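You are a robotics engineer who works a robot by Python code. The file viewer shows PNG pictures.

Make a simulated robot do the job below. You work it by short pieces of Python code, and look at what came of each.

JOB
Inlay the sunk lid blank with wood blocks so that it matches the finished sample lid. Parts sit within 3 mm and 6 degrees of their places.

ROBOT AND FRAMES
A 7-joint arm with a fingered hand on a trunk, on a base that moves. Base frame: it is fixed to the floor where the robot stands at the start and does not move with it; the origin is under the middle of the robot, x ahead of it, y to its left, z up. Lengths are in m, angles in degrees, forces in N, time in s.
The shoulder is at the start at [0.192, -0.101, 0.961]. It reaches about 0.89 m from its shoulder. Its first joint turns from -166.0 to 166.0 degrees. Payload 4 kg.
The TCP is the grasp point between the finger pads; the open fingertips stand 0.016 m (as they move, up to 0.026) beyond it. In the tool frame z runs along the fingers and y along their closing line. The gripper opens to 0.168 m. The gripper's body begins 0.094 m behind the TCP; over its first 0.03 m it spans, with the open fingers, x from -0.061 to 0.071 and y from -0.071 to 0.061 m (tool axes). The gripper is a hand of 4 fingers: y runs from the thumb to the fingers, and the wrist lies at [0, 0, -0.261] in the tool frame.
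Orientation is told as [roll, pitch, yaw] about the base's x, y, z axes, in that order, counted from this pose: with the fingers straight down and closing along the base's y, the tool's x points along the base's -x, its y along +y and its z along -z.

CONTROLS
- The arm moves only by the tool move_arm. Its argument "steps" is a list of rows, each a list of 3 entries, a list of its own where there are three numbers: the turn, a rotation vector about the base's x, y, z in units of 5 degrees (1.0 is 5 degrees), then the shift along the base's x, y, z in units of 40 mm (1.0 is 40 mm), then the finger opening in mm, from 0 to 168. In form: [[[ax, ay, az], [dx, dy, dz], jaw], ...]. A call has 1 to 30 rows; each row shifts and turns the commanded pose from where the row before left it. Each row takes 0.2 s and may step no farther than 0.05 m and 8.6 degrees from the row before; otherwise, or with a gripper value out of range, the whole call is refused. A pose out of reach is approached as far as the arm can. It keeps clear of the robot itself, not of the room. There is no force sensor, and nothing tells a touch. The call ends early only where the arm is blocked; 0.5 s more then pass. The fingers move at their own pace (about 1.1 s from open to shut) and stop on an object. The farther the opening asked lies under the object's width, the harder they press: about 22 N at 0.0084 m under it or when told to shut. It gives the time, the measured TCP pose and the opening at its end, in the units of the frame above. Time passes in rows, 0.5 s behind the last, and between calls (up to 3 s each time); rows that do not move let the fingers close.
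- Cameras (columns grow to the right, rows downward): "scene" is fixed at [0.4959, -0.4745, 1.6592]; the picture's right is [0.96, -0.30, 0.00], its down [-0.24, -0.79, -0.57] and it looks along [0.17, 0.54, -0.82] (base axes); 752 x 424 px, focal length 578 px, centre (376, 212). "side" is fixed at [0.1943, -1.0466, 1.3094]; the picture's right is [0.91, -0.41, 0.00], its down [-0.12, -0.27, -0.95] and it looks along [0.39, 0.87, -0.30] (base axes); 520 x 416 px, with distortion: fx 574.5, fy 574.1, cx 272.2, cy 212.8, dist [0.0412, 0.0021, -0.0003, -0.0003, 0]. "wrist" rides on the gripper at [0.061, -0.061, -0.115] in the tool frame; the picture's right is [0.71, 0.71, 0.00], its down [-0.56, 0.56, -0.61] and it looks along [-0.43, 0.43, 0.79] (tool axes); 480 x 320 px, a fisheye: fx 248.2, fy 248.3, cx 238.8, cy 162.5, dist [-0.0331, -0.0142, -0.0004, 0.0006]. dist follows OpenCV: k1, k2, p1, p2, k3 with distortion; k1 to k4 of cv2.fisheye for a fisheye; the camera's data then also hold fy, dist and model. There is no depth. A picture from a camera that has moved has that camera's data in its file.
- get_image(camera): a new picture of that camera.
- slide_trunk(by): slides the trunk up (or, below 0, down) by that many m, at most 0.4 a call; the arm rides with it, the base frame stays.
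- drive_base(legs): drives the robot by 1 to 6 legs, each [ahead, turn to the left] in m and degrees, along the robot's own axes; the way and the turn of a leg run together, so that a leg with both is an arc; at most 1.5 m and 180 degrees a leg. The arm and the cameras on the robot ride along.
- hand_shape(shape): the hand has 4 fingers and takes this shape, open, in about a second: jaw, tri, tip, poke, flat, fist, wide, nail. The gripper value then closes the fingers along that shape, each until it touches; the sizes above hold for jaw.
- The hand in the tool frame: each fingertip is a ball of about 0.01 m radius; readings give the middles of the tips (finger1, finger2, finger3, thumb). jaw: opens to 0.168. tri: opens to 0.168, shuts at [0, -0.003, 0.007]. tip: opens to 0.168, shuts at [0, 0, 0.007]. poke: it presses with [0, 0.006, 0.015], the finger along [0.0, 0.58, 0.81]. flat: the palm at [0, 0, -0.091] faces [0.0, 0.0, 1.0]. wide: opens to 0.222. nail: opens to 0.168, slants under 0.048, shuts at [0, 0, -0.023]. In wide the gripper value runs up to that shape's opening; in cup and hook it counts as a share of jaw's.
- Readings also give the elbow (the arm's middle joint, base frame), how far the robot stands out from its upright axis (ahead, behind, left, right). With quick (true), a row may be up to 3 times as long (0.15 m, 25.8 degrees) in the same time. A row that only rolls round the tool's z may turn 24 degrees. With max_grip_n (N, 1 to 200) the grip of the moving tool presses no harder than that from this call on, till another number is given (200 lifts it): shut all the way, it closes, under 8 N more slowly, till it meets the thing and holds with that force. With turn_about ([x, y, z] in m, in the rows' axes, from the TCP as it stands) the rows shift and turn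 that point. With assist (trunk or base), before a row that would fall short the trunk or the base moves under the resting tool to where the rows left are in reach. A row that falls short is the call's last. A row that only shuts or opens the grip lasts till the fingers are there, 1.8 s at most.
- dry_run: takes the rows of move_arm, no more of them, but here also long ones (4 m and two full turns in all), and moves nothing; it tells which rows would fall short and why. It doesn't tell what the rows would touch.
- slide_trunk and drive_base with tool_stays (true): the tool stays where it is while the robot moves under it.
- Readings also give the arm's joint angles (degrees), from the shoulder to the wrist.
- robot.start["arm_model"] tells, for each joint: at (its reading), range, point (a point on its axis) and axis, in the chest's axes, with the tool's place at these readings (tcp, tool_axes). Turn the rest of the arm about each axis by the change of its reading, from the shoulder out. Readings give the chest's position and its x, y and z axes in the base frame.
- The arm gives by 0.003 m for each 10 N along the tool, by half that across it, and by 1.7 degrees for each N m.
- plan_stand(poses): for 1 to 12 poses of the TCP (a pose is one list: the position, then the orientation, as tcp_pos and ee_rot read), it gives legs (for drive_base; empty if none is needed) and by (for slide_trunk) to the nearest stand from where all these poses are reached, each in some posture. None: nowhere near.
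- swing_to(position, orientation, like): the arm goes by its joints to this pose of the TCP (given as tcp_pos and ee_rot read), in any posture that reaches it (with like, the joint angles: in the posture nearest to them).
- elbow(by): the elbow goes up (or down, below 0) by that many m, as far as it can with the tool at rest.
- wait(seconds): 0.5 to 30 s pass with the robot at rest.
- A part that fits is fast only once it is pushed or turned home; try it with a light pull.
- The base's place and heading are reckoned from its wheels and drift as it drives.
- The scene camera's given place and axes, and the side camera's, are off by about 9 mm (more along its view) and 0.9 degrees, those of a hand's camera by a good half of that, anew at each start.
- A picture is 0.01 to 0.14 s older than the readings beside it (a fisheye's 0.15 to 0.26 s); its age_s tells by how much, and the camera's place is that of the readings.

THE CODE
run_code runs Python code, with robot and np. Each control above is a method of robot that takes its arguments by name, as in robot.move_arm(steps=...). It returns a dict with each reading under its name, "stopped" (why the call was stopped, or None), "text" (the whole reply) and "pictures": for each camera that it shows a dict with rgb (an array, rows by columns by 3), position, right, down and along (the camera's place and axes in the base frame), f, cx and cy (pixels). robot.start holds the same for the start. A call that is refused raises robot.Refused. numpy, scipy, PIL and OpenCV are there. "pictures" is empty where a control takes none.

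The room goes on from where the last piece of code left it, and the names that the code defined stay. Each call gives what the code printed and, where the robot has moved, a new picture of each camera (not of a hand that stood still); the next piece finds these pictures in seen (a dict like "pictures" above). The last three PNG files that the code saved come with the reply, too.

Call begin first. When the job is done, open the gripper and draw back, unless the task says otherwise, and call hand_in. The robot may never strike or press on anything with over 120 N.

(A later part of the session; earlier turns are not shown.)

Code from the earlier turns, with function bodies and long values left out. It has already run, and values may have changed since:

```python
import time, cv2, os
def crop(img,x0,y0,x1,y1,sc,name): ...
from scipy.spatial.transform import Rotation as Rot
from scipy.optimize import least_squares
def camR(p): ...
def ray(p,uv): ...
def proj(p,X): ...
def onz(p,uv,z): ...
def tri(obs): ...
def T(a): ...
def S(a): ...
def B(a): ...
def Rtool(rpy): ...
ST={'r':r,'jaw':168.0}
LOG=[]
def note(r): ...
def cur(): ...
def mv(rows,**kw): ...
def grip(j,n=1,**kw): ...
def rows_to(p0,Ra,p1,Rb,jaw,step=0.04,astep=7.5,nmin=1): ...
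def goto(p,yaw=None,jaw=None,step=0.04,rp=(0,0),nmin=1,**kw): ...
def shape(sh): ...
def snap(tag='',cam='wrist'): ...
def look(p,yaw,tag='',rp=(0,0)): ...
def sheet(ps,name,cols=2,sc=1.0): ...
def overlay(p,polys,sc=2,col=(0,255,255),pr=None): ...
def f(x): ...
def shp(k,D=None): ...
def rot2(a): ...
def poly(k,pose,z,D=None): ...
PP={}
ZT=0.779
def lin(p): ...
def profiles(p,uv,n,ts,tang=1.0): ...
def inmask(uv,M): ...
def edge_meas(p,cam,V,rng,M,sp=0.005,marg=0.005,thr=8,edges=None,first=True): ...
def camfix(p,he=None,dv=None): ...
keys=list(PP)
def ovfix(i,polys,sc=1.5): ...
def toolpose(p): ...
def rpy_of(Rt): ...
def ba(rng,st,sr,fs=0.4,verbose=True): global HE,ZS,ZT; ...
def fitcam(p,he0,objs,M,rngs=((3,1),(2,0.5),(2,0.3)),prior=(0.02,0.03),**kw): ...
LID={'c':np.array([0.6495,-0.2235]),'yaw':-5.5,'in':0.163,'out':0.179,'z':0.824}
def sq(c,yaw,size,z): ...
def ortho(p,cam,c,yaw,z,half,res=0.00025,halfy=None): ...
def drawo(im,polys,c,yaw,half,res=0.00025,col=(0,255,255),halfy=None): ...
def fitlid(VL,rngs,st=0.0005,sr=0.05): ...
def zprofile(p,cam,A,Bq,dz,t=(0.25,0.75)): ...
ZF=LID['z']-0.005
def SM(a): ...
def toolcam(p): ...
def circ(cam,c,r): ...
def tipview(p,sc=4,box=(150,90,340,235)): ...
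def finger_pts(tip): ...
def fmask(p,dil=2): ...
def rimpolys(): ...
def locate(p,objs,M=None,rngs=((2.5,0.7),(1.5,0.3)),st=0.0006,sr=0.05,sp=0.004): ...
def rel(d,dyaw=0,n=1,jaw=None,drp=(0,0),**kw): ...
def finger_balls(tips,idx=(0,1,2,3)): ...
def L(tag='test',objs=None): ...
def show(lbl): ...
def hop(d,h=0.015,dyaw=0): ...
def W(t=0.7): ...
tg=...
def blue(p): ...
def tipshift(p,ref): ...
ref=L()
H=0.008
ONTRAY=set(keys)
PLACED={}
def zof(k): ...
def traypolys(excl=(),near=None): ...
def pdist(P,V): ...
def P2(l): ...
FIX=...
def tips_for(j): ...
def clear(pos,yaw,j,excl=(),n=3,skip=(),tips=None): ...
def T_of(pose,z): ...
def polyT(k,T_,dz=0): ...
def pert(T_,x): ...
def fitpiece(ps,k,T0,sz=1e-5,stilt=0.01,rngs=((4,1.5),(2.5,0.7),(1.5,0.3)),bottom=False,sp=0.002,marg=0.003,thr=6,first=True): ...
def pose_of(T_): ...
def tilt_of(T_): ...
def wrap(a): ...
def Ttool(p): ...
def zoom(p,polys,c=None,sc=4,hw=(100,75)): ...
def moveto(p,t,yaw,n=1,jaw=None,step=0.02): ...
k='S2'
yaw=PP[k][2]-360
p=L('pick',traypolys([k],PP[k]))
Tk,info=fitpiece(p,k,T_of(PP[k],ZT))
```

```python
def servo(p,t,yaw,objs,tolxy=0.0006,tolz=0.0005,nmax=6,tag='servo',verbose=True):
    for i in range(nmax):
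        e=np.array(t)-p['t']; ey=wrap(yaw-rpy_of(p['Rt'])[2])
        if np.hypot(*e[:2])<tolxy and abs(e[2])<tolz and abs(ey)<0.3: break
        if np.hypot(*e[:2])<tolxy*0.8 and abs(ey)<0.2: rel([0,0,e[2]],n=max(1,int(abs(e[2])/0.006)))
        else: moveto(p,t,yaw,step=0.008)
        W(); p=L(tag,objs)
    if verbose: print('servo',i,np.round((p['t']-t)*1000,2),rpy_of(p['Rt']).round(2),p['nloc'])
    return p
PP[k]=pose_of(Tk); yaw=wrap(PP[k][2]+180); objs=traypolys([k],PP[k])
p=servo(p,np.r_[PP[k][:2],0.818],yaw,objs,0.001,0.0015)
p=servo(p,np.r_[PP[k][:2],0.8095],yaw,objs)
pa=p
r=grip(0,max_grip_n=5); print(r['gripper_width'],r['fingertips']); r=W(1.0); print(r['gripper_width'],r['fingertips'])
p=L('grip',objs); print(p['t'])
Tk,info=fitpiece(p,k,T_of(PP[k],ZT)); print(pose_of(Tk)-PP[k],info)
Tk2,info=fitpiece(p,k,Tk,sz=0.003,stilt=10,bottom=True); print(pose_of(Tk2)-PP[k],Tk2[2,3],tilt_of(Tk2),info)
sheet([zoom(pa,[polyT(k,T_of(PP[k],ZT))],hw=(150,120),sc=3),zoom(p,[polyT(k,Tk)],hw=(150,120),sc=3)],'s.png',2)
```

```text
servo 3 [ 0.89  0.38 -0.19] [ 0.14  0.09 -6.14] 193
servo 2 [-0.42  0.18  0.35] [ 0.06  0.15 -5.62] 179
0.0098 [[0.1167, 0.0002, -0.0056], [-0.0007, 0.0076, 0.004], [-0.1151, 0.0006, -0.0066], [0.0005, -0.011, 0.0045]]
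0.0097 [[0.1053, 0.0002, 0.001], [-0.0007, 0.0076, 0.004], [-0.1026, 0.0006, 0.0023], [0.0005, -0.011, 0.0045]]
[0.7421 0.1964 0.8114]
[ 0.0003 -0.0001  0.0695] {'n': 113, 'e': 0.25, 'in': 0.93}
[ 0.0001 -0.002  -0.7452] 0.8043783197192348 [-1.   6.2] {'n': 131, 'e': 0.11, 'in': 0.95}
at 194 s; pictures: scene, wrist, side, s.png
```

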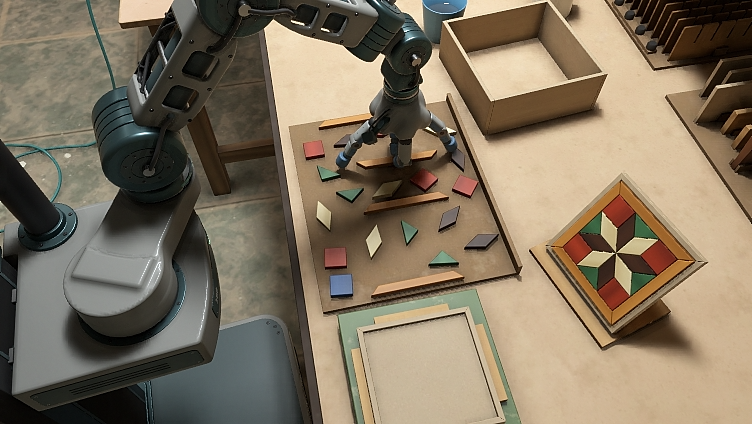

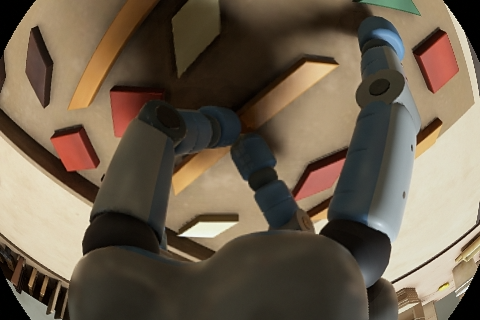

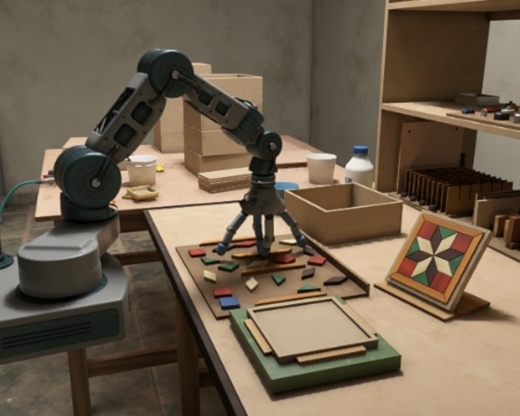

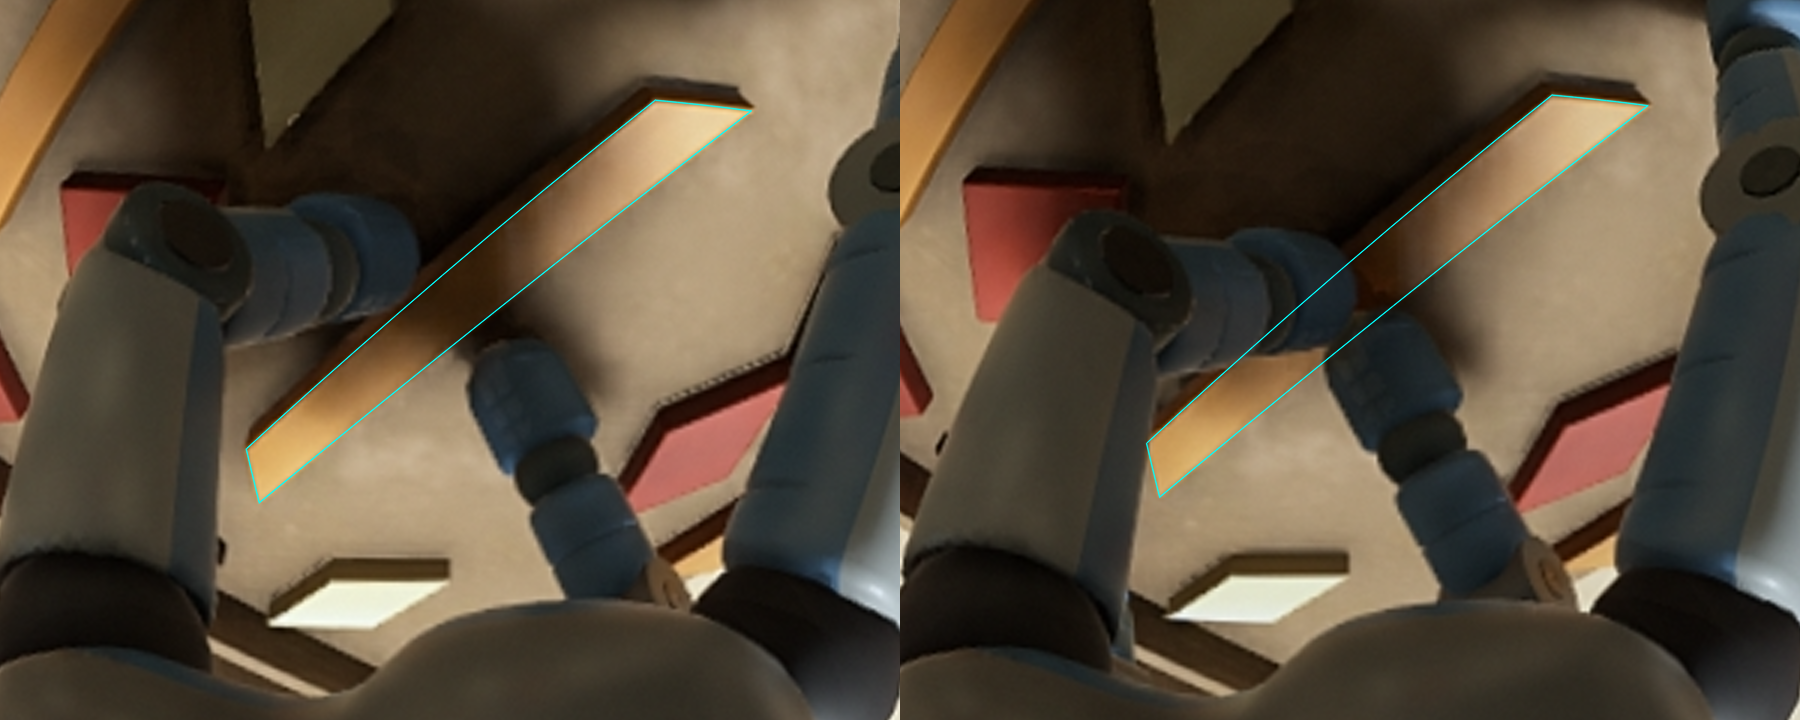

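```python
rel([0,0,0.012],n=2); W()
p=L('up',objs); print(p['t'],p['tips'],p['jaw']); Tk,info=fitpiece(p,k,T_of(PP[k],ZT)); print(pose_of(Tk)-PP[k],info)
r=grip(26,max_grip_n=200); r=W(1.0); print(r['fingertips'])
p=L('up',objs)
for kk in ['D2','C1','G1','S2','R2']:
    Tk,info=fitpiece(p,kk,T_of(PP[kk],ZT)); print(kk,pose_of(Tk)-PP[kk],info)
p=servo(p,np.r_[PP[k][:2],0.812],yaw,objs,0.0007,0.001)
ref=p
for z in [0.8095,0.8083,0.8073,0.8063]:
    rel([0,0,z-p['t'][2]]); W(); p=L('down',objs); print(z,p['t'],tipshift(p,ref),p['tips'])
```

```text
[0.7414 0.1955 0.8215] [[0.1181, -0.0009, -0.0069], [0.0008, 0.0058, 0.0068], [-0.1167, -0.0001, -0.0069], [-0.0003, -0.0083, 0.0063]] 0.0
[-0.0001 -0.0015  0.1377] {'n': 94, 'e': 0.23, 'in': 0.97}
[[0.1233, 0.0, -0.0128], [0.0004, 0.023, 0.0078], [-0.1242, 0.0002, -0.0119], [0.0003, -0.0231, 0.0059]]
D2 [ 0.  0. -0.] {'n': 0, 'e': 9}
C1 [ 0.     -0.0002 -0.1447] {'n': 64, 'e': 0.07, 'in': 0.98}
G1 [-0.0008  0.0017 -0.668 ] {'n': 11, 'e': 0.07, 'in': 1.0}
S2 [-0.0001 -0.0014  0.1209] {'n': 140, 'e': 0.21, 'in': 0.99}
R2 [0. 0. 0.] {'n': 0, 'e': 9}
servo 4 [ 0.02  0.67 -0.53] [ 0.12  0.04 -5.64] 183
0.8095 [0.742  0.1966 0.8098] [0.02 0.03 0.01 0.14] [[0.1233, 0.0, -0.0128], [0.0004, 0.023, 0.0078], [-0.1242, 0.0002, -0.0119], [0.0003, -0.0231, 0.0059]]
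0.8083 [0.7422 0.1968 0.8086] [ 0.1  -0.01 -0.14  0.19] [[0.1233, 0.0, -0.0128], [0.0004, 0.023, 0.0078], [-0.1242, 0.0002, -0.0119], [0.0003, -0.0231, 0.0059]]
0.8073 [0.7423 0.1969 0.8074] [ 0.16 -0.02 -0.05  0.4 ] [[0.1233, 0.0, -0.0128], [0.0004, 0.023, 0.0078], [-0.1242, 0.0002, -0.0119], [0.0003, -0.0231, 0.0059]]
0.8063 [0.7415 0.1983 0.8066] [0.21 0.06 0.03 0.57] [[0.1233, 0.0, -0.0128], [-0.0004, 0.022, 0.0068], [-0.1242, 0.0002, -0.0119], [0.0003, -0.0231, 0.0059]]
at 208 s; pictures: scene, wrist, side
```

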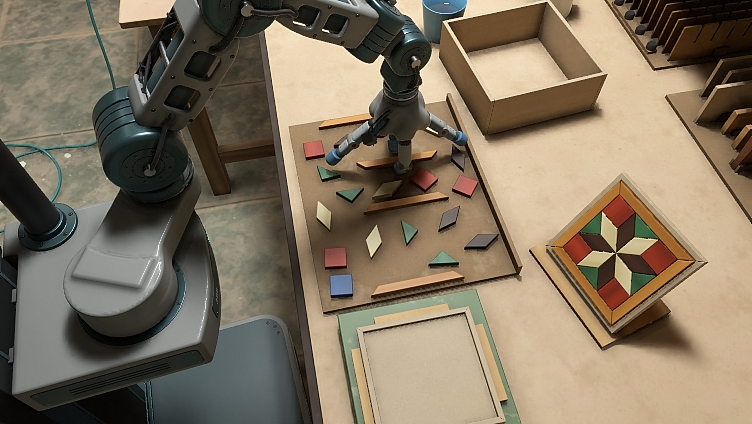

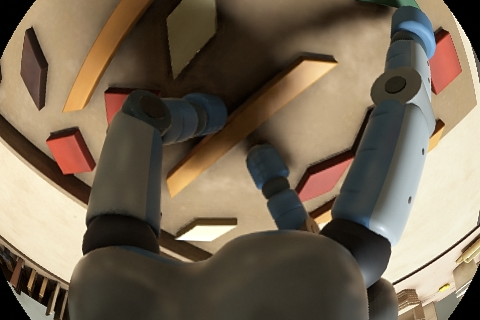

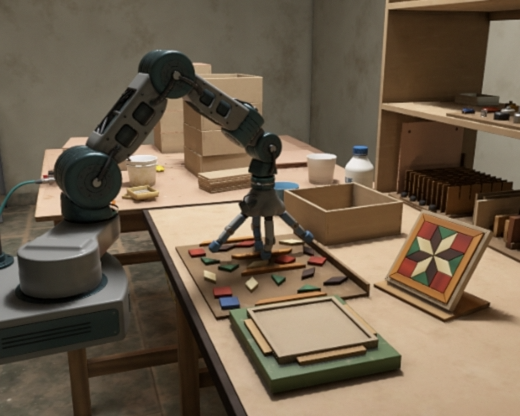

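```python
Tk,info=fitpiece(p,k,T_of(PP[k],ZT)); PP[k]=pose_of(Tk); yaw=wrap(PP[k][2]+180)
rel([0,0,0.003]); W(); p=L('x',objs)
p=servo(p,np.r_[PP[k][:2],0.8095],yaw,objs,0.0006,0.001)
rel([0,0,0.807-p['t'][2]]); W(); p=L('x',objs); print(p['t'])
ims=[]
for j in [21,17,13.5]:
    grip(j); r=W(); p=L('close',objs); Tk,info=fitpiece(p,k,T_of(PP[k],ZT))
    print(j,p['t'],r['gripper_width'],r['fingertips'],pose_of(Tk)-PP[k],info); ims.append(zoom(p,[],hw=(60,50),sc=5))
sheet(ims,'s.png',3)
```

```text
servo 1 [ 0.4  -0.28 -0.06] [ 0.03  0.1  -5.65] 177
[0.742  0.1941 0.807 ]
21 [0.7422 0.194  0.8068] 0.0208 [[0.1177, 0.0005, -0.0078], [0.0, 0.0187, 0.0054], [-0.1197, 0.0002, -0.0083], [0.0001, -0.0196, 0.0056]] [ 0.0001 -0.0012  0.0132] {'n': 135, 'e': 0.2, 'in': 0.93}
17 [0.7423 0.1939 0.8087] 0.0174 [[0.1076, -0.0001, -0.0004], [-0.0007, 0.0094, 0.0014], [-0.1081, -0.0001, -0.0017], [-0.0006, -0.0145, 0.0048]] [ 0.0003 -0.0001 -0.1181] {'n': 123, 'e': 0.18, 'in': 0.96}
13.5 [0.7423 0.1942 0.8092] 0.016 [[0.108, -0.0005, -0.001], [-0.0007, 0.0094, 0.0014], [-0.1078, -0.0002, -0.0013], [-0.0002, -0.0133, 0.0055]] [ 0.0003 -0.0002 -0.1172] {'n': 119, 'e': 0.24, 'in': 0.96}
at 217 s; pictures: scene, wrist, side, s.png
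```

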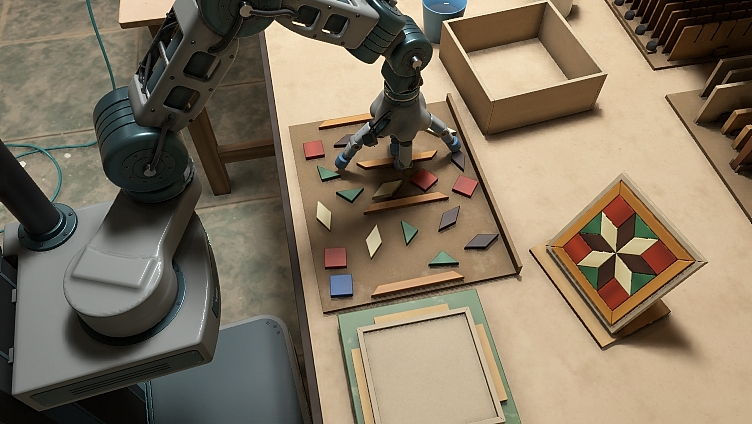

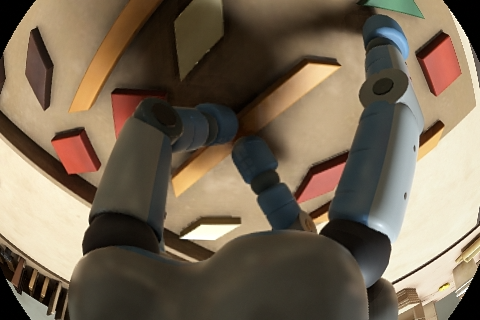

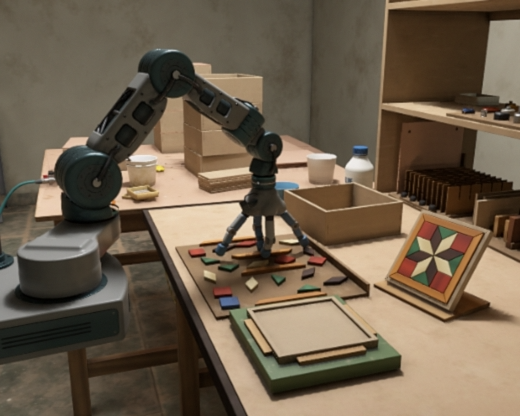

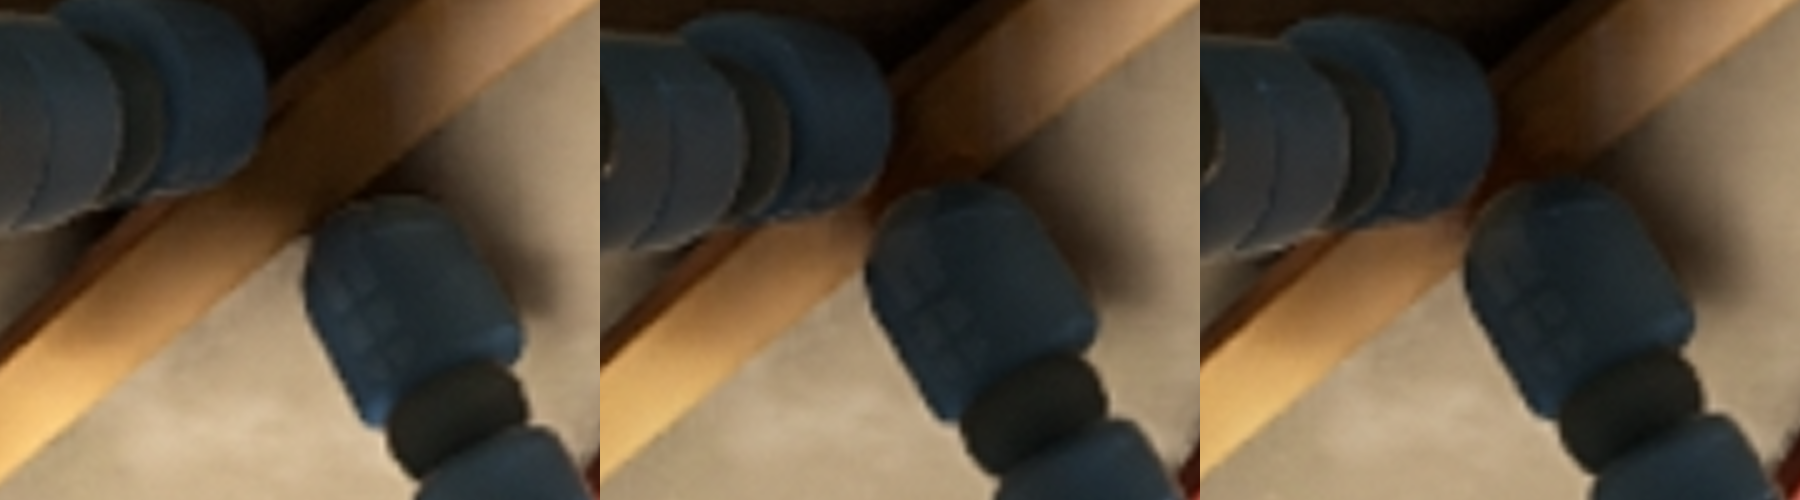

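```python
def tipsum(r): 
    t=np.array(r['fingertips'])*1000; return f"w {r['gripper_width']*1000:.1f} f2 {t[1].round(1)} th {t[3].round(1)} side {t[0][[0,2]].round(0)} {t[2][[0,2]].round(0)} t {r['time_s']}"
rel([0,0,0.004],jaw=26); r=W(1.0); print(tipsum(r))
p=L('x',objs); Tk,info=fitpiece(p,k,T_of(PP[k],ZT)); print(pose_of(Tk)-PP[k],info); PP[k]=pose_of(Tk); yaw=wrap(PP[k][2]+180)
p=servo(p,np.r_[PP[k][:2],0.8105],yaw,objs,0.0006,0.001)
r=grip(21,max_grip_n=1.5); print(tipsum(r)); r=W(1.0); print(tipsum(r))
p=L('x',objs); rel([0,0,0.8073-p['t'][2]]); r=W(); p=L('x',objs); print(p['t'],tipsum(r))
ims=[zoom(p,[],hw=(60,50),sc=5)]
r=grip(10); print(tipsum(r))
for i in range(3):
    r=W(0.5); p=L('close',objs); Tk,info=fitpiece(p,k,T_of(PP[k],ZT))
    print(p['t'],tipsum(r),pose_of(Tk)-PP[k],info)
    if i!=1: ims.append(zoom(p,[],hw=(60,50),sc=5))
sheet(ims,'s.png',3)
```

```text
w 25.8 f2 [-0.5 23.   6.4] th [ -0.1 -21.6   7.1] side [124. -12.] [-124.  -13.] t 218.3
[ 0.0001 -0.0002 -0.1356] {'n': 147, 'e': 0.19, 'in': 0.98}
servo 0 [ 0.21 -0.02 -0.28] [ 0.08  0.08 -5.72] 180
w 25.1 f2 [-0.3 19.8  5.9] th [ -0.5 -21.2   5.9] side [120. -10.] [-118.   -7.] t 223.5
w 25.1 f2 [-0.3 19.8  5.9] th [ -0.5 -21.2   5.9] side [120. -10.] [-118.   -7.] t 224.5
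[0.7423 0.1945 0.8073] w 25.1 f2 [-0.3 19.8  5.9] th [ -0.5 -21.2   5.9] side [120. -10.] [-118.   -7.] t 225.8
w 12.3 f2 [-0.2 14.5  6.5] th [  0.  -16.6   6.5] side [122. -11.] [-121.  -10.] t 227.0
[0.7422 0.1946 0.8074] w 12.3 f2 [-0.2 14.5  6.5] th [  0.  -16.5   6.3] side [121. -10.] [-120.  -10.] t 227.5 [-0.0001  0.0004  0.0361] {'n': 130, 'e': 0.21, 'in': 0.96}
[0.7422 0.1946 0.8074] w 12.3 f2 [-0.2 14.5  6.5] th [  0.  -16.5   6.3] side [121. -10.] [-120.  -10.] t 228.0 [-0.      0.0004  0.0366] {'n': 129, 'e': 0.18, 'in': 0.97}
[0.7423 0.1946 0.8074] w 12.3 f2 [-0.2 14.5  6.5] th [  0.  -16.5   6.3] side [121. -10.] [-120.  -10.] t 228.5 [-0.      0.0004  0.0424] {'n': 130, 'e': 0.2, 'in': 0.96}
at 228 s; pictures: scene, wrist, side, s.png
```

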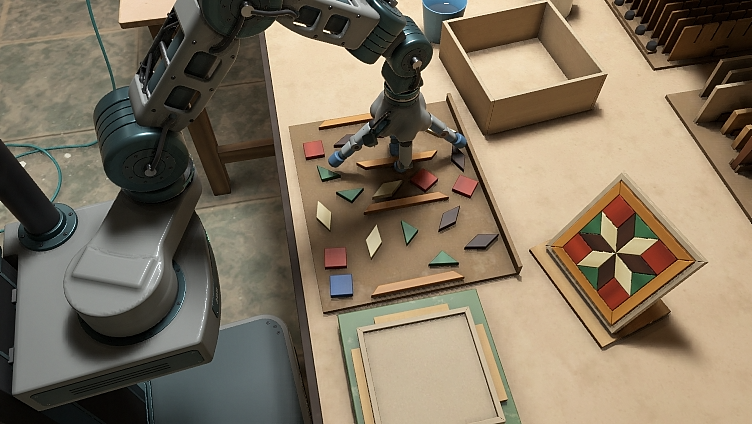

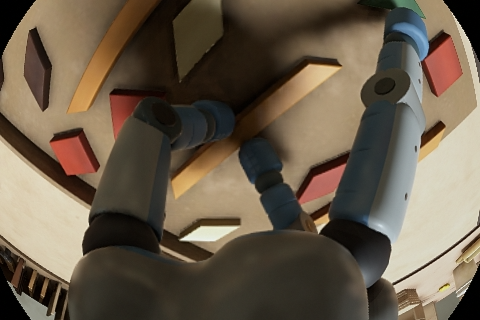

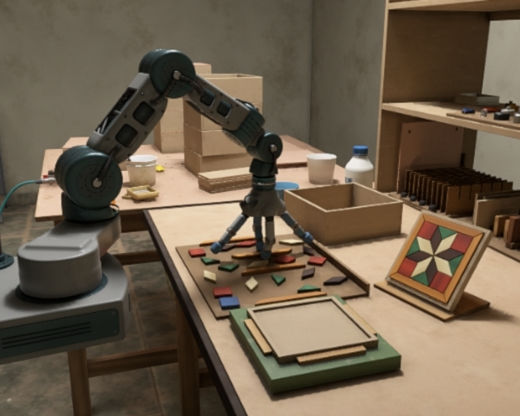

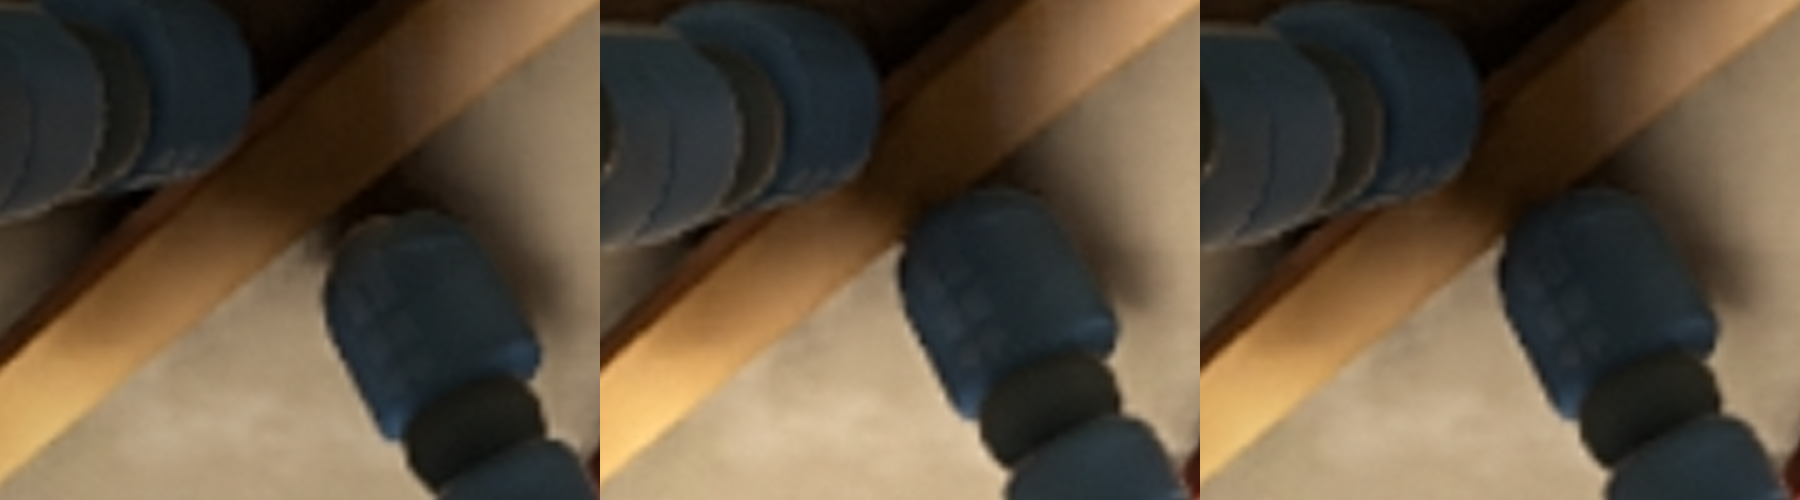

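```python
G0=np.linalg.inv(Ttool(p))@Tk; pg=p
for dz in (0.004,0.016):
    rel([0,0,dz],n=2); r=W(); p=L('lift',objs)
    Tp=Ttool(p)@G0; Tk2,info=fitpiece(p,k,Tp,sz=0.003,stilt=10,bottom=True); G=np.linalg.inv(Ttool(p))@Tk2
    print(p['t'],tipsum(r)); print(np.round(G0[:3,3]*1000,1),np.round(G[:3,3]*1000,1),tilt_of(Tk2),pose_of(Tk2)-pose_of(Tp),info)
sheet([zoom(pg,[polyT(k,Tk)],hw=(150,120),sc=3),zoom(p,[polyT(k,Tp)],hw=(150,120),sc=3)],'s.png',2)
```

```text
[0.7413 0.195  0.8117] w 9.9 f2 [ 0.  13.5  7.2] th [  0.4 -14.5   7.2] side [124. -13.] [-124.  -13.] t 229.9
[ 0.3 -0.   7.2] [ 0.2  5.4 24.8] [ -5.6 -21.3] [ 0.0006  0.0055 -1.3449] {'n': 151, 'e': 0.16, 'in': 0.99}
[0.7417 0.1939 0.8289] w 10.1 f2 [ 0.  13.5  7.2] th [  0.2 -15.7   6.4] side [124. -13.] [-124.  -13.] t 231.3
[ 0.3 -0.   7.2] [-0.4  0.1  6.3] [-4.2 -4.7] [ 0.0007  0.     -2.7499] {'n': 23, 'e': 0.19, 'in': 0.61}
at 231 s; pictures: scene, wrist, side, s.png
```

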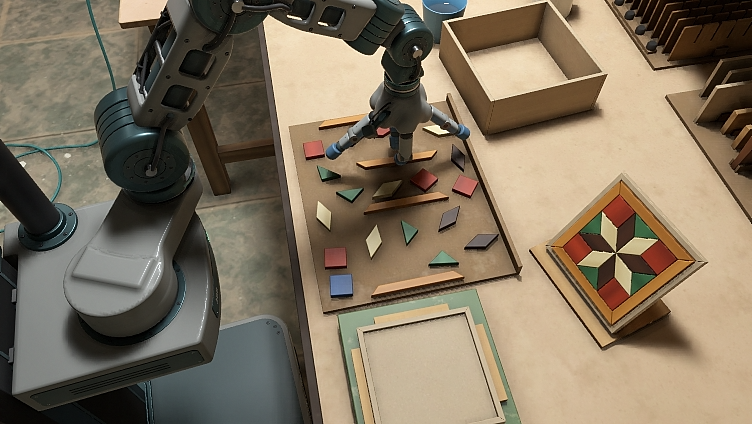

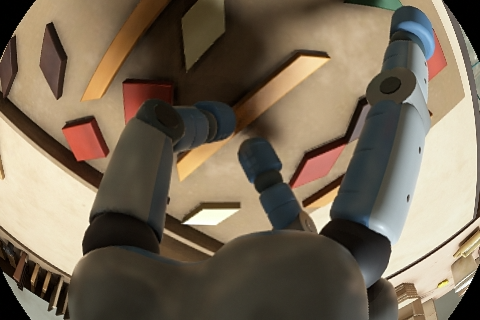

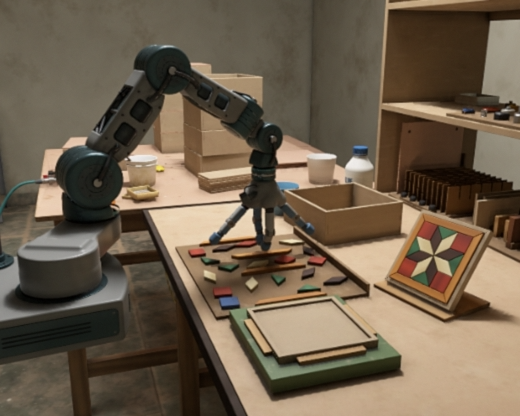

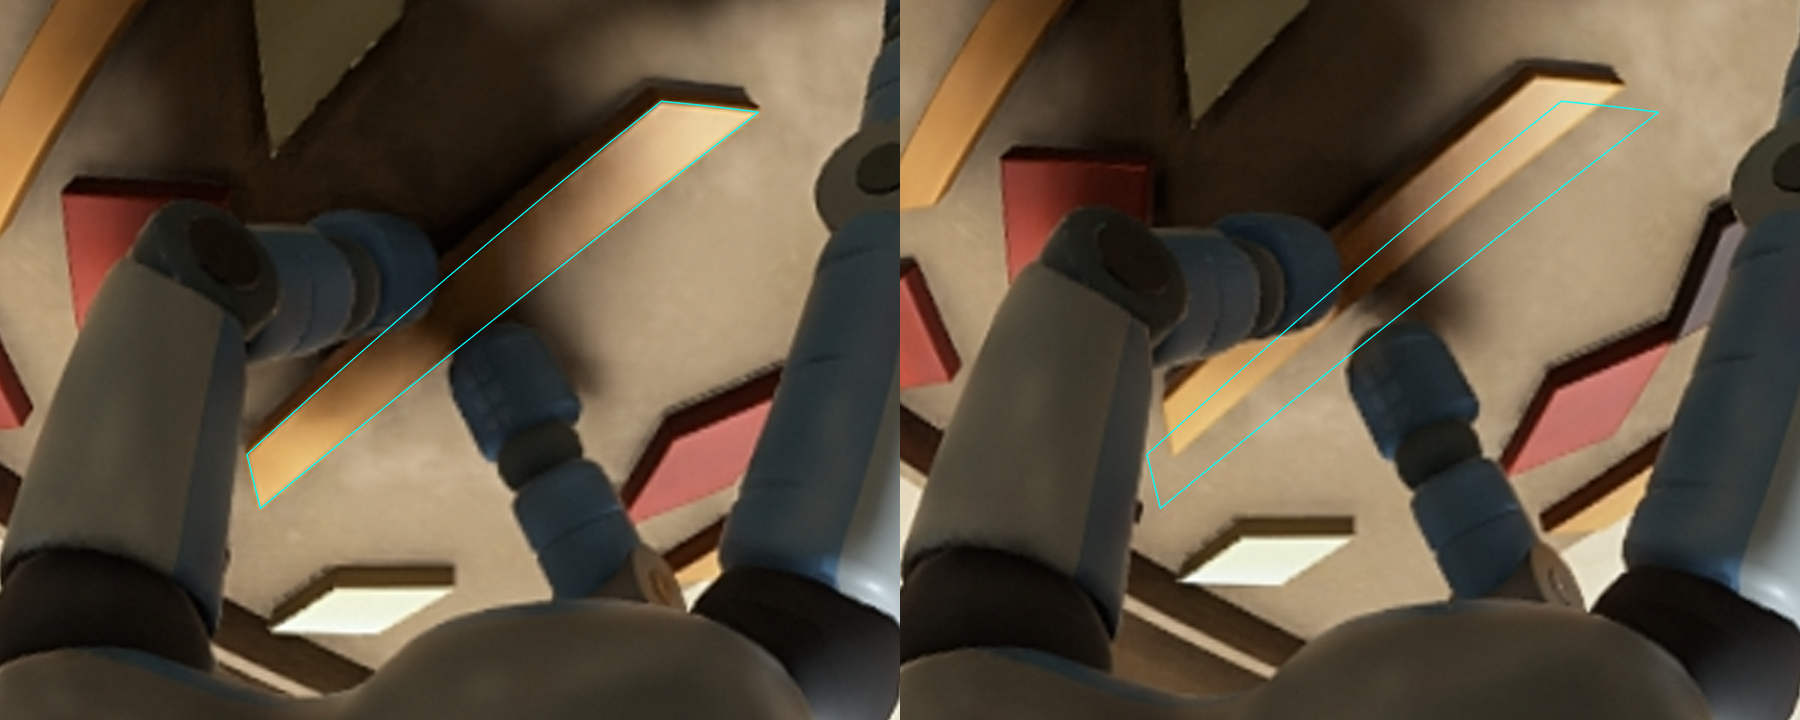

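```python
r=grip(24); r=W(1.0); print(tipsum(r))
p=L('x',objs); Tk,info=fitpiece(p,k,T_of(PP[k],ZT)); print(pose_of(Tk)-PP[k],info); PP[k]=pose_of(Tk); yaw=wrap(PP[k][2]+180)
p=servo(p,np.r_[PP[k][:2],0.8105],yaw,objs,0.0006,0.001)
rel([0,0,0.8064-p['t'][2]]); r=W(); p=L('x',objs); print(p['t'],tipsum(r))
r=grip(0,max_grip_n=2.5); print(tipsum(r)); ims=[]
for dz in [0,0,0.001,0.001,0.001,0.001,0.001]:
    if dz: rel([0,0,dz])
    r=W(0.6); p=L('close',objs); Tk,info=fitpiece(p,k,T_of(PP[k],ZT))
    print(p['t'],tipsum(r),pose_of(Tk)-PP[k],info); ims.append(zoom(p,[],hw=(60,50),sc=4))
sheet(ims[1:],'s.png',3)
```

```text
w 23.1 f2 [ 0.  21.7  6.7] th [  0.  -20.7   7.4] side [124. -13.] [-124.  -13.] t 233.1
[-0.0001  0.0004 -0.0002] {'n': 133, 'e': 0.18, 'in': 0.96}
servo 2 [ 0.14 -0.17 -0.78] [ 0.09  0.11 -5.66] 178
[0.742  0.1947 0.8066] w 24.4 f2 [ 0.  21.7  6.7] th [ -0.2 -20.6   5.9] side [124. -13.] [-124.  -13.] t 237.5
w 10.2 f2 [ 0.1 15.9  6.6] th [ -0.2 -15.7   6.6] side [124. -13.] [-124.  -13.] t 238.3
[0.7423 0.194  0.8064] w 13.5 f2 [-0.3 14.3  6.1] th [  0.8 -16.1   6.2] side [118.  -8.] [-120.   -8.] t 238.9 [-0.0001 -0.0004 -0.0149] {'n': 129, 'e': 0.17, 'in': 0.97}
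[0.7424 0.1943 0.8064] w 13.3 f2 [-0.3 14.3  6.1] th [  0.8 -16.1   6.2] side [115.  -5.] [-112.   -5.] t 239.5 [ 0.     -0.0003 -0.0129] {'n': 130, 'e': 0.21, 'in': 0.97}
[0.7414 0.1947 0.8065] w 13.2 f2 [-0.3 14.3  6.1] th [  0.8 -16.1   6.2] side [115.  -5.] [-112.   -5.] t 240.4 [-0.001   0.0003  0.0201] {'n': 130, 'e': 0.23, 'in': 0.97}
[0.7424 0.1946 0.8073] w 13.2 f2 [-0.7 15.3  7.2] th [  0.8 -16.1   6.2] side [115.  -5.] [-112.   -5.] t 241.4 [0.0002 0.0005 0.1048] {'n': 130, 'e': 0.28, 'in': 0.82}
[0.7427 0.1946 0.8091] w 13.2 f2 [-0.7 15.3  7.2] th [  0.8 -16.1   6.2] side [115.  -5.] [-112.   -5.] t 242.5 [0.0001 0.0016 0.0096] {'n': 120, 'e': 0.17, 'in': 0.97}
[0.7427 0.1946 0.8091] w 13.2 f2 [-0.7 15.3  7.2] th [  0.8 -16.1   6.2] side [115.  -5.] [-112.   -5.] t 243.4 [0.0001 0.0016 0.0232] {'n': 122, 'e': 0.16, 'in': 0.96}
[0.7426 0.1948 0.81  ] w 13.3 f2 [ 0.3 13.6  5.7] th [  0.2 -14.6   6.2] side [115.  -5.] [-112.   -5.] t 244.7 [0.0001 0.002  0.0827] {'n': 120, 'e': 0.13, 'in': 0.98}
at 245 s; pictures: scene, wrist, side, s.png
```

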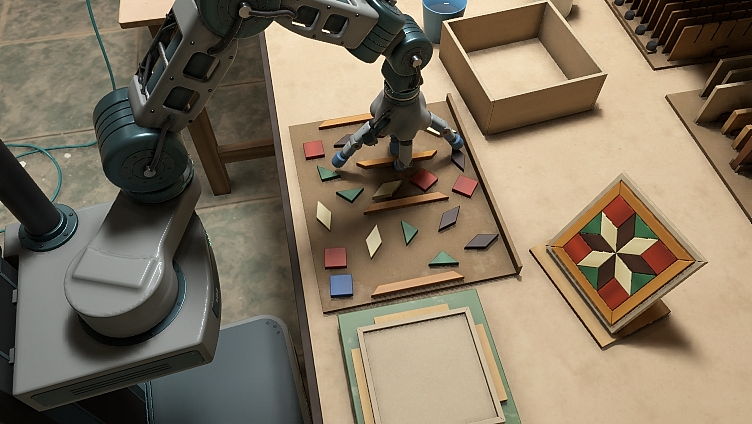

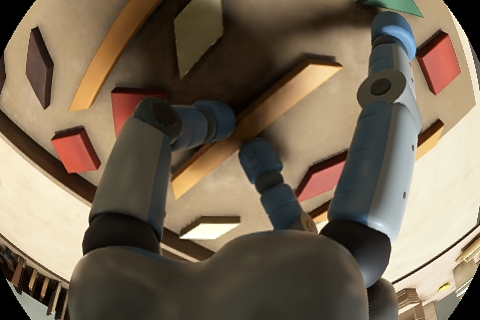

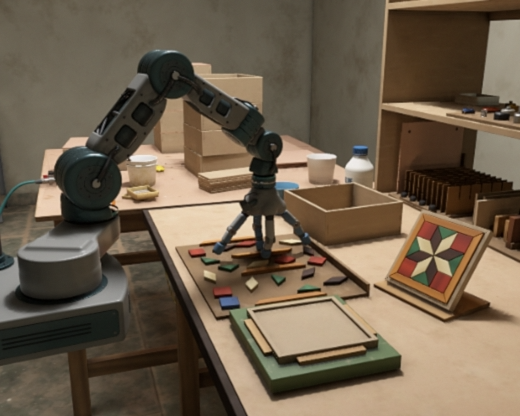

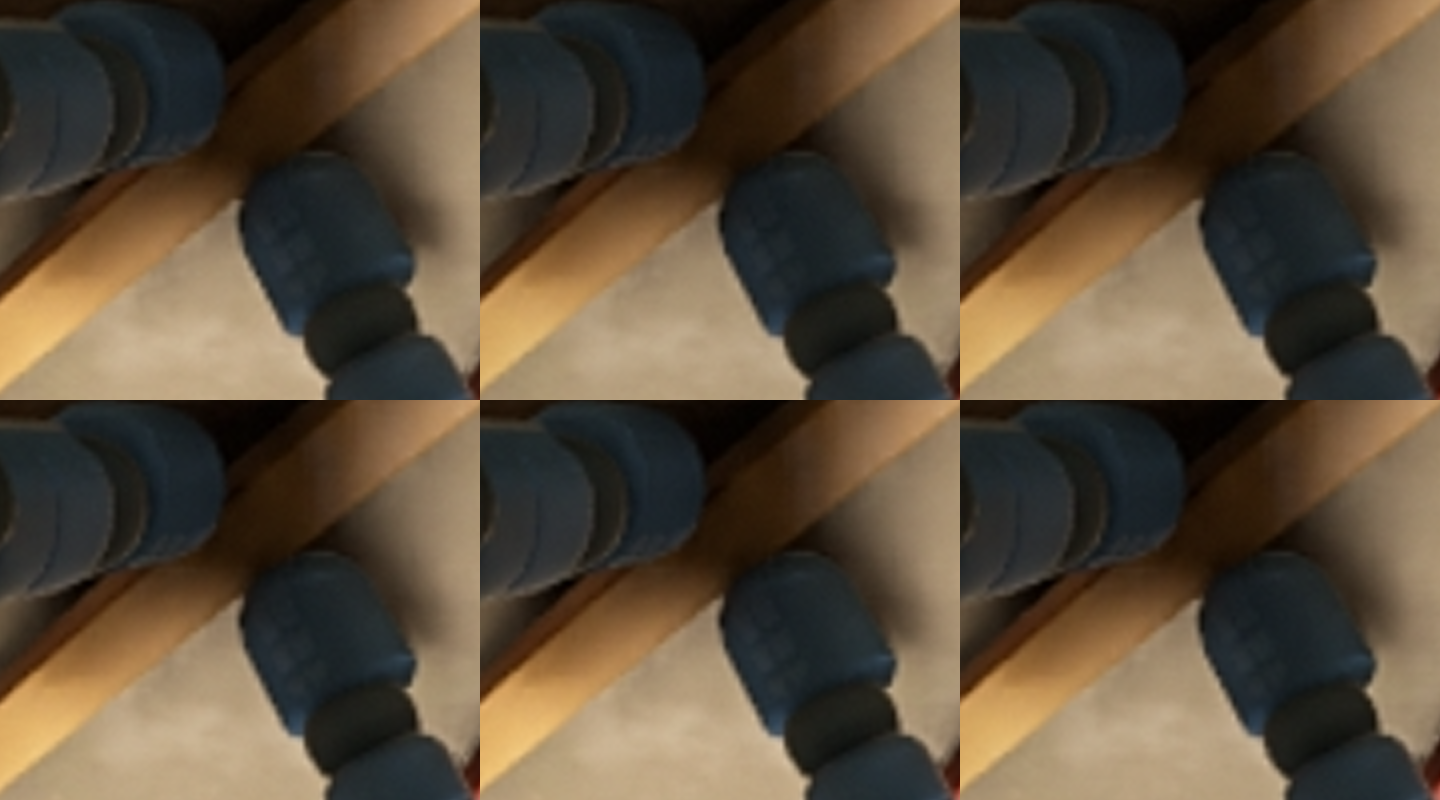

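```python
pg=LOG[-6]; Tg,info=fitpiece(pg,k,T_of(PP[k],ZT)); G0=np.linalg.inv(Ttool(pg))@Tg
def inhand(p,k,G0,**kw):
    Tp=Ttool(p)@G0; a=dict(sz=1e-5,stilt=0.01); a.update(kw)
    Tk2,info=fitpiece(p,k,Tp,**a); return np.linalg.inv(Ttool(p))@Tk2,info
def gstr(G): return f"{np.round(G[:3,3]*1000,2)} yaw {np.degrees(np.arctan2(G[1,0],G[0,0])):.2f} tilt {np.degrees(G[:2,2]).round(1)}"
print(gstr(G0))
ims=[zoom(pg,[],hw=(110,100),sc=3)]
for dz,t in [(0.003,0.6),(0.008,0.6),(0.008,0.6),(0,3),(0,3)]:
    if dz: rel([0,0,dz],n=2)
    r=W(t); p=L('lift',objs); G,info=inhand(p,k,G0); print(p['t'],tipsum(r),gstr(G),info)
ims.append(zoom(p,[polyT(k,Ttool(p)@G0)],hw=(110,100),sc=3)); sheet(ims,'s.png',2)
```

```text
[0.53 0.01 6.18] yaw 0.03 tilt [-0. -0.]
[0.7416 0.1953 0.8154] w 0.2 f2 [0.3 9.1 6.8] th [ 0.3 -7.7  7.3] side [123. -12.] [-124.  -12.] t 246.4 [-1.33 -3.74  6.17] yaw -0.05 tilt [-0. -0.] {'n': 67, 'e': 0.11, 'in': 0.96}
[0.7402 0.195  0.8216] w 0.2 f2 [0.3 9.1 6.8] th [ 0.3 -7.7  7.3] side [114.  -4.] [-114.   -4.] t 247.9 [ 1.16 -0.96  6.18] yaw -0.39 tilt [-0. -0.] {'n': 20, 'e': 0.13, 'in': 0.7}
[0.7402 0.1953 0.8298] w 0.2 f2 [0.3 9.1 6.8] th [ 0.3 -7.7  7.3] side [113.  -4.] [-114.   -4.] t 249.2 [3.49 0.19 6.18] yaw 0.12 tilt [-0. -0.] {'n': 15, 'e': 0.58, 'in': 0.53}
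[0.7402 0.1953 0.8297] w 0.2 f2 [0.3 9.1 6.8] th [ 0.3 -7.7  7.3] side [113.  -4.] [-114.   -4.] t 252.2 [1.6  0.18 6.18] yaw 2.07 tilt [-0. -0.] {'n': 16, 'e': 0.77, 'in': 0.5}
[0.7402 0.1953 0.8297] w 0.2 f2 [0.3 9.1 6.8] th [ 0.3 -7.7  7.3] side [113.  -4.] [-114.   -4.] t 255.2 [ 2.24 -0.42  6.18] yaw 1.77 tilt [-0. -0.] {'n': 19, 'e': 0.76, 'in': 0.42}
at 255 s; pictures: scene, wrist, side, s.png
```

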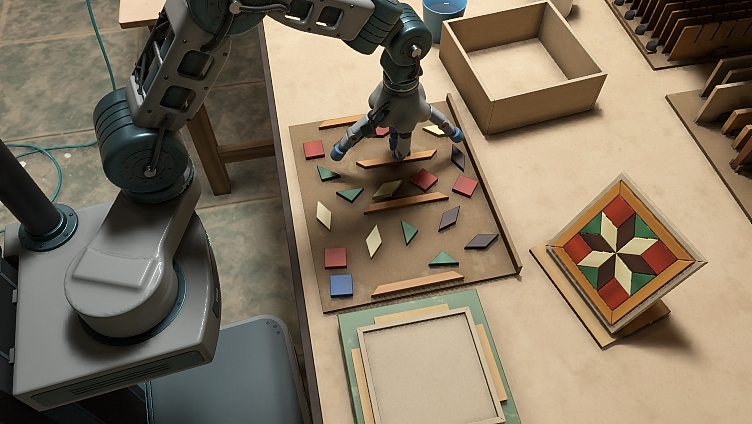

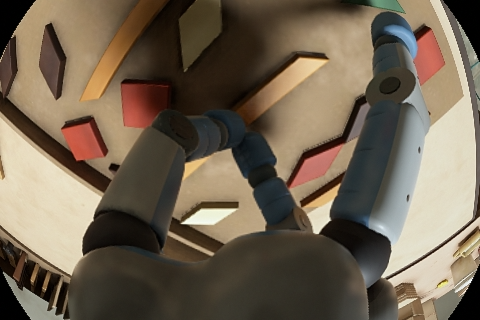

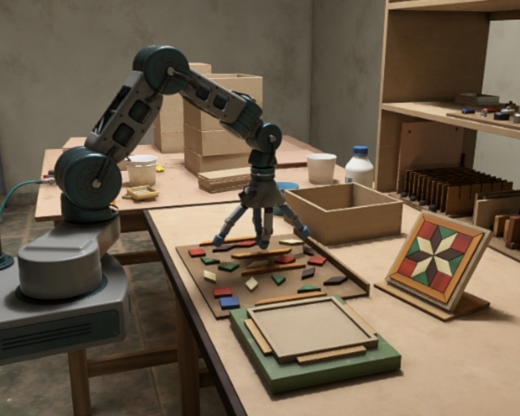

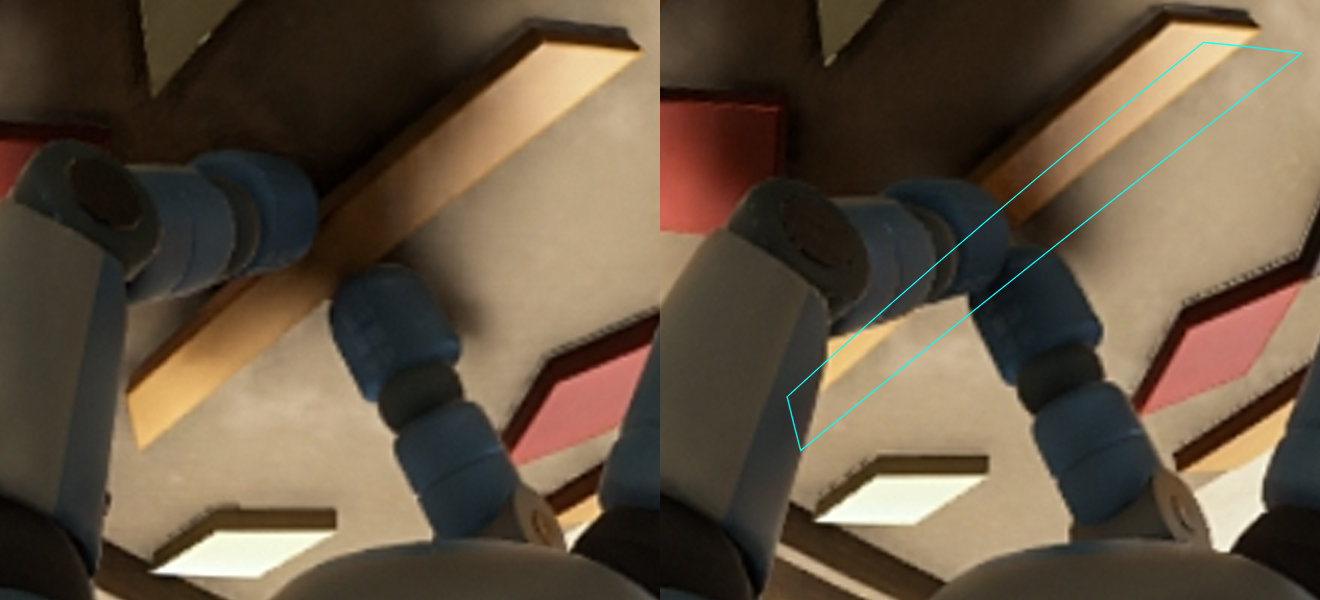

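```python
r=grip(26,max_grip_n=200); W(1.0); p=L('x',objs)
Tk,info=fitpiece(p,k,T_of(PP[k],ZT)); print('now',pose_of(Tk)-PP[k],info); PP[k]=pose_of(Tk)
idx=[i for i,q in enumerate(LOG) if q['tag']=='close'][-7:]
for i in idx:
    q=LOG[i]; G,info=inhand(q,k,G0); print(q['t'],gstr(G),info,tipshift(q,LOG[idx[1]]))
sheet([zoom(LOG[i],[],hw=(50,45),sc=8) for i in (idx[1],idx[-1])],'s.png',2)
```

```text
now [-0.0002  0.0019  0.0217] {'n': 139, 'e': 0.19, 'in': 0.95}
[0.7423 0.194  0.8064] [0.61 0.14 6.18] yaw 0.02 tilt [-0. -0.] {'n': 129, 'e': 0.16, 'in': 0.97} [ 0.05 -0.05  0.21  0.37]
[0.7424 0.1943 0.8064] [0.53 0.01 6.18] yaw 0.03 tilt [-0. -0.] {'n': 130, 'e': 0.21, 'in': 0.97} [-0. -0. -0.  0.]
[0.7414 0.1947 0.8065] [0.59 0.08 6.18] yaw 0.03 tilt [-0. -0.] {'n': 130, 'e': 0.24, 'in': 0.97} [ 0.06  0.07  0.14 -0.13]
[0.7424 0.1946 0.8073] [0.48 0.04 6.18] yaw -0.11 tilt [-0. -0.] {'n': 129, 'e': 0.3, 'in': 0.81} [ 0.11  0.11  0.41 -0.08]
[0.7427 0.1946 0.8091] [0.5  0.05 6.18] yaw -0.11 tilt [-0. -0.] {'n': 129, 'e': 0.29, 'in': 0.8} [ 0.07  0.12  0.57 -0.35]
[0.7427 0.1946 0.8091] [0.52 0.06 6.18] yaw -0.12 tilt [-0. -0.] {'n': 129, 'e': 0.28, 'in': 0.81} [ 0.03  0.11  0.6  -0.3 ]
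[0.7426 0.1948 0.81  ] [ 0.49 -0.03  6.18] yaw -0.08 tilt [-0. -0.] {'n': 125, 'e': 0.25, 'in': 0.9} [ 0.01 -0.08  0.31 -0.35]
at 257 s; pictures: scene, wrist, side, s.png
```

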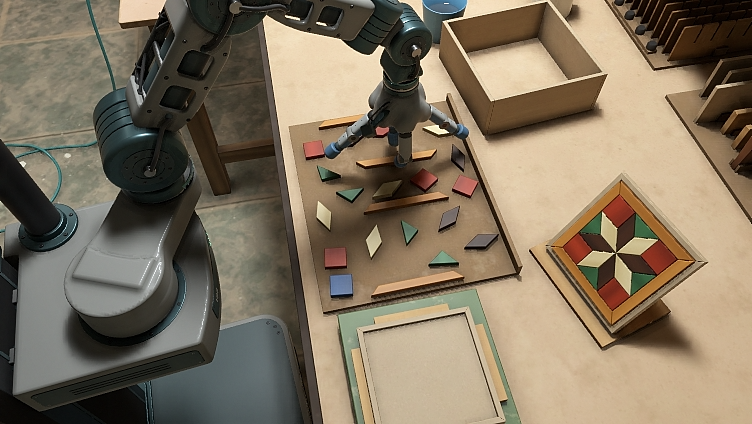

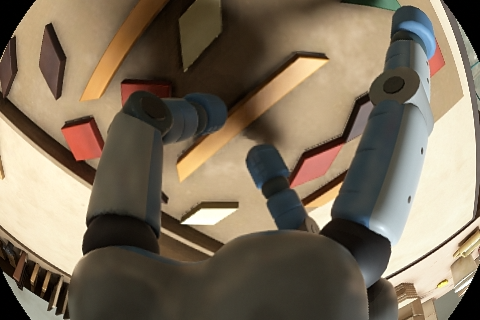

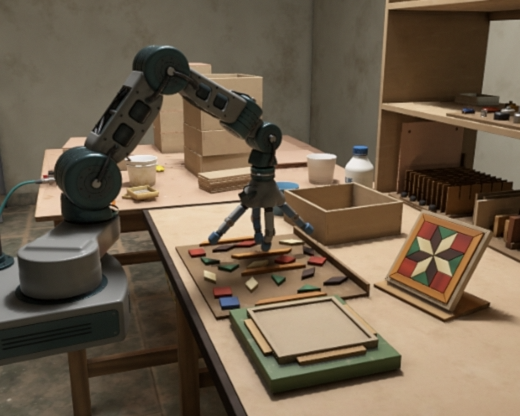

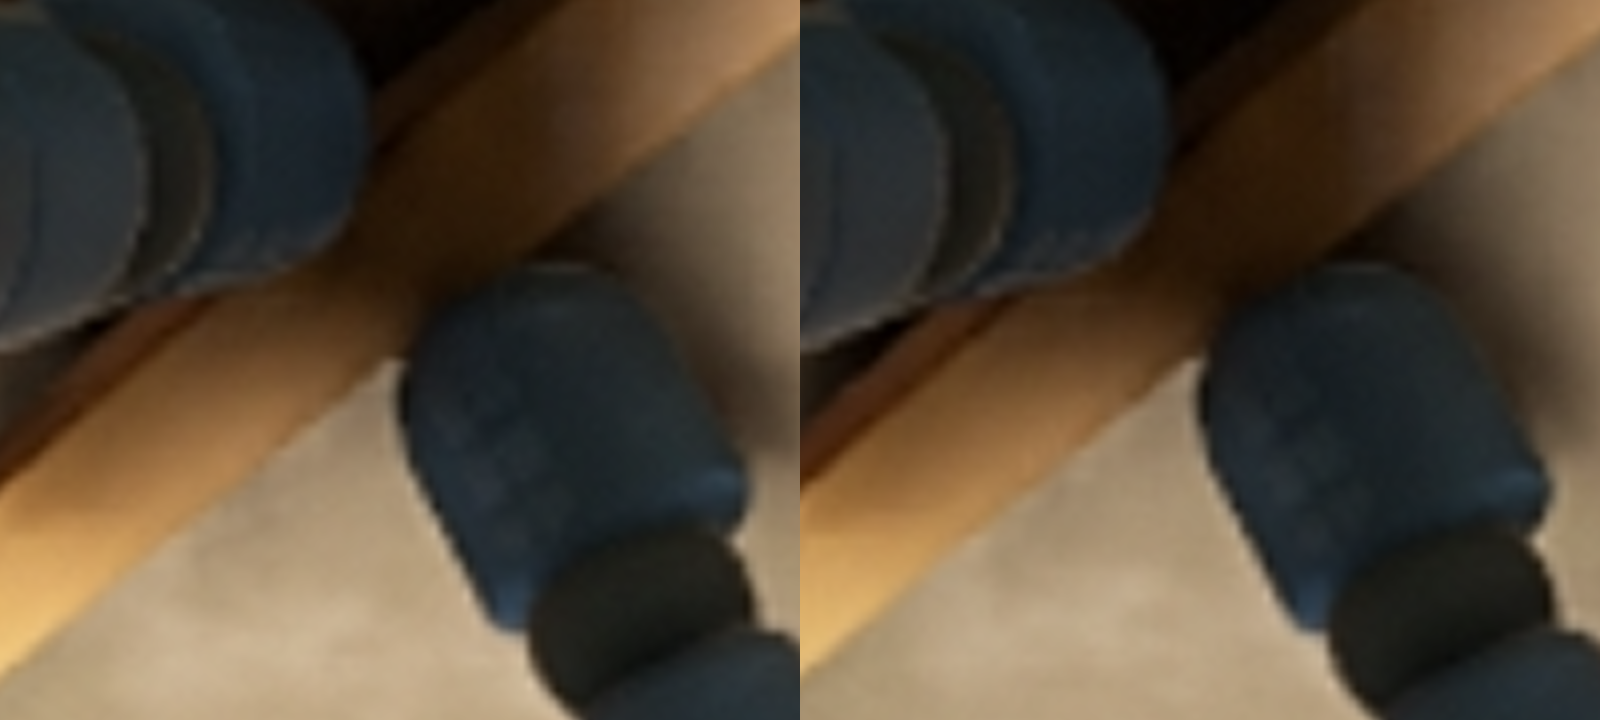

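```python
q=LOG[idx[-1]]; q0=LOG[idx[1]]
Ta=Ttool(q)@G0; Tb,info=fitpiece(q,k,T_of(PP[k],ZT)); print(info)
Tc,info=fitpiece(q,k,Tb,sz=0.003,stilt=20,bottom=True); print(Tc[:3,3],tilt_of(Tc),info)
Tc,info=fitpiece(q0,k,Tg,sz=0.003,stilt=20,bottom=True); print(Tc[:3,3],tilt_of(Tc),info)
ims=[]
for qq,TT in [(q0,Tg),(q,Ta),(q,Tb)]:
    V=polyT(k,TT); Vb=polyT(k,TT,-H)
    ims+= [zoom(qq,[V,Vb],c=polyT(k,Tg)[0],hw=(35,30),sc=8),zoom(qq,[V,Vb],c=polyT(k,Tg)[3],hw=(35,30),sc=8)]
sheet([ims[i] for i in (0,2,4,1,3,5)],'s.png',3)
```

```text
{'n': 120, 'e': 0.13, 'in': 0.98}
[0.7419 0.1928 0.8083] [-0.2  6.8] {'n': 160, 'e': 0.11, 'in': 0.96}
[0.7418 0.1931 0.8029] [2.1 5.3] {'n': 167, 'e': 0.24, 'in': 0.89}
at 257 s; pictures: s.png
```

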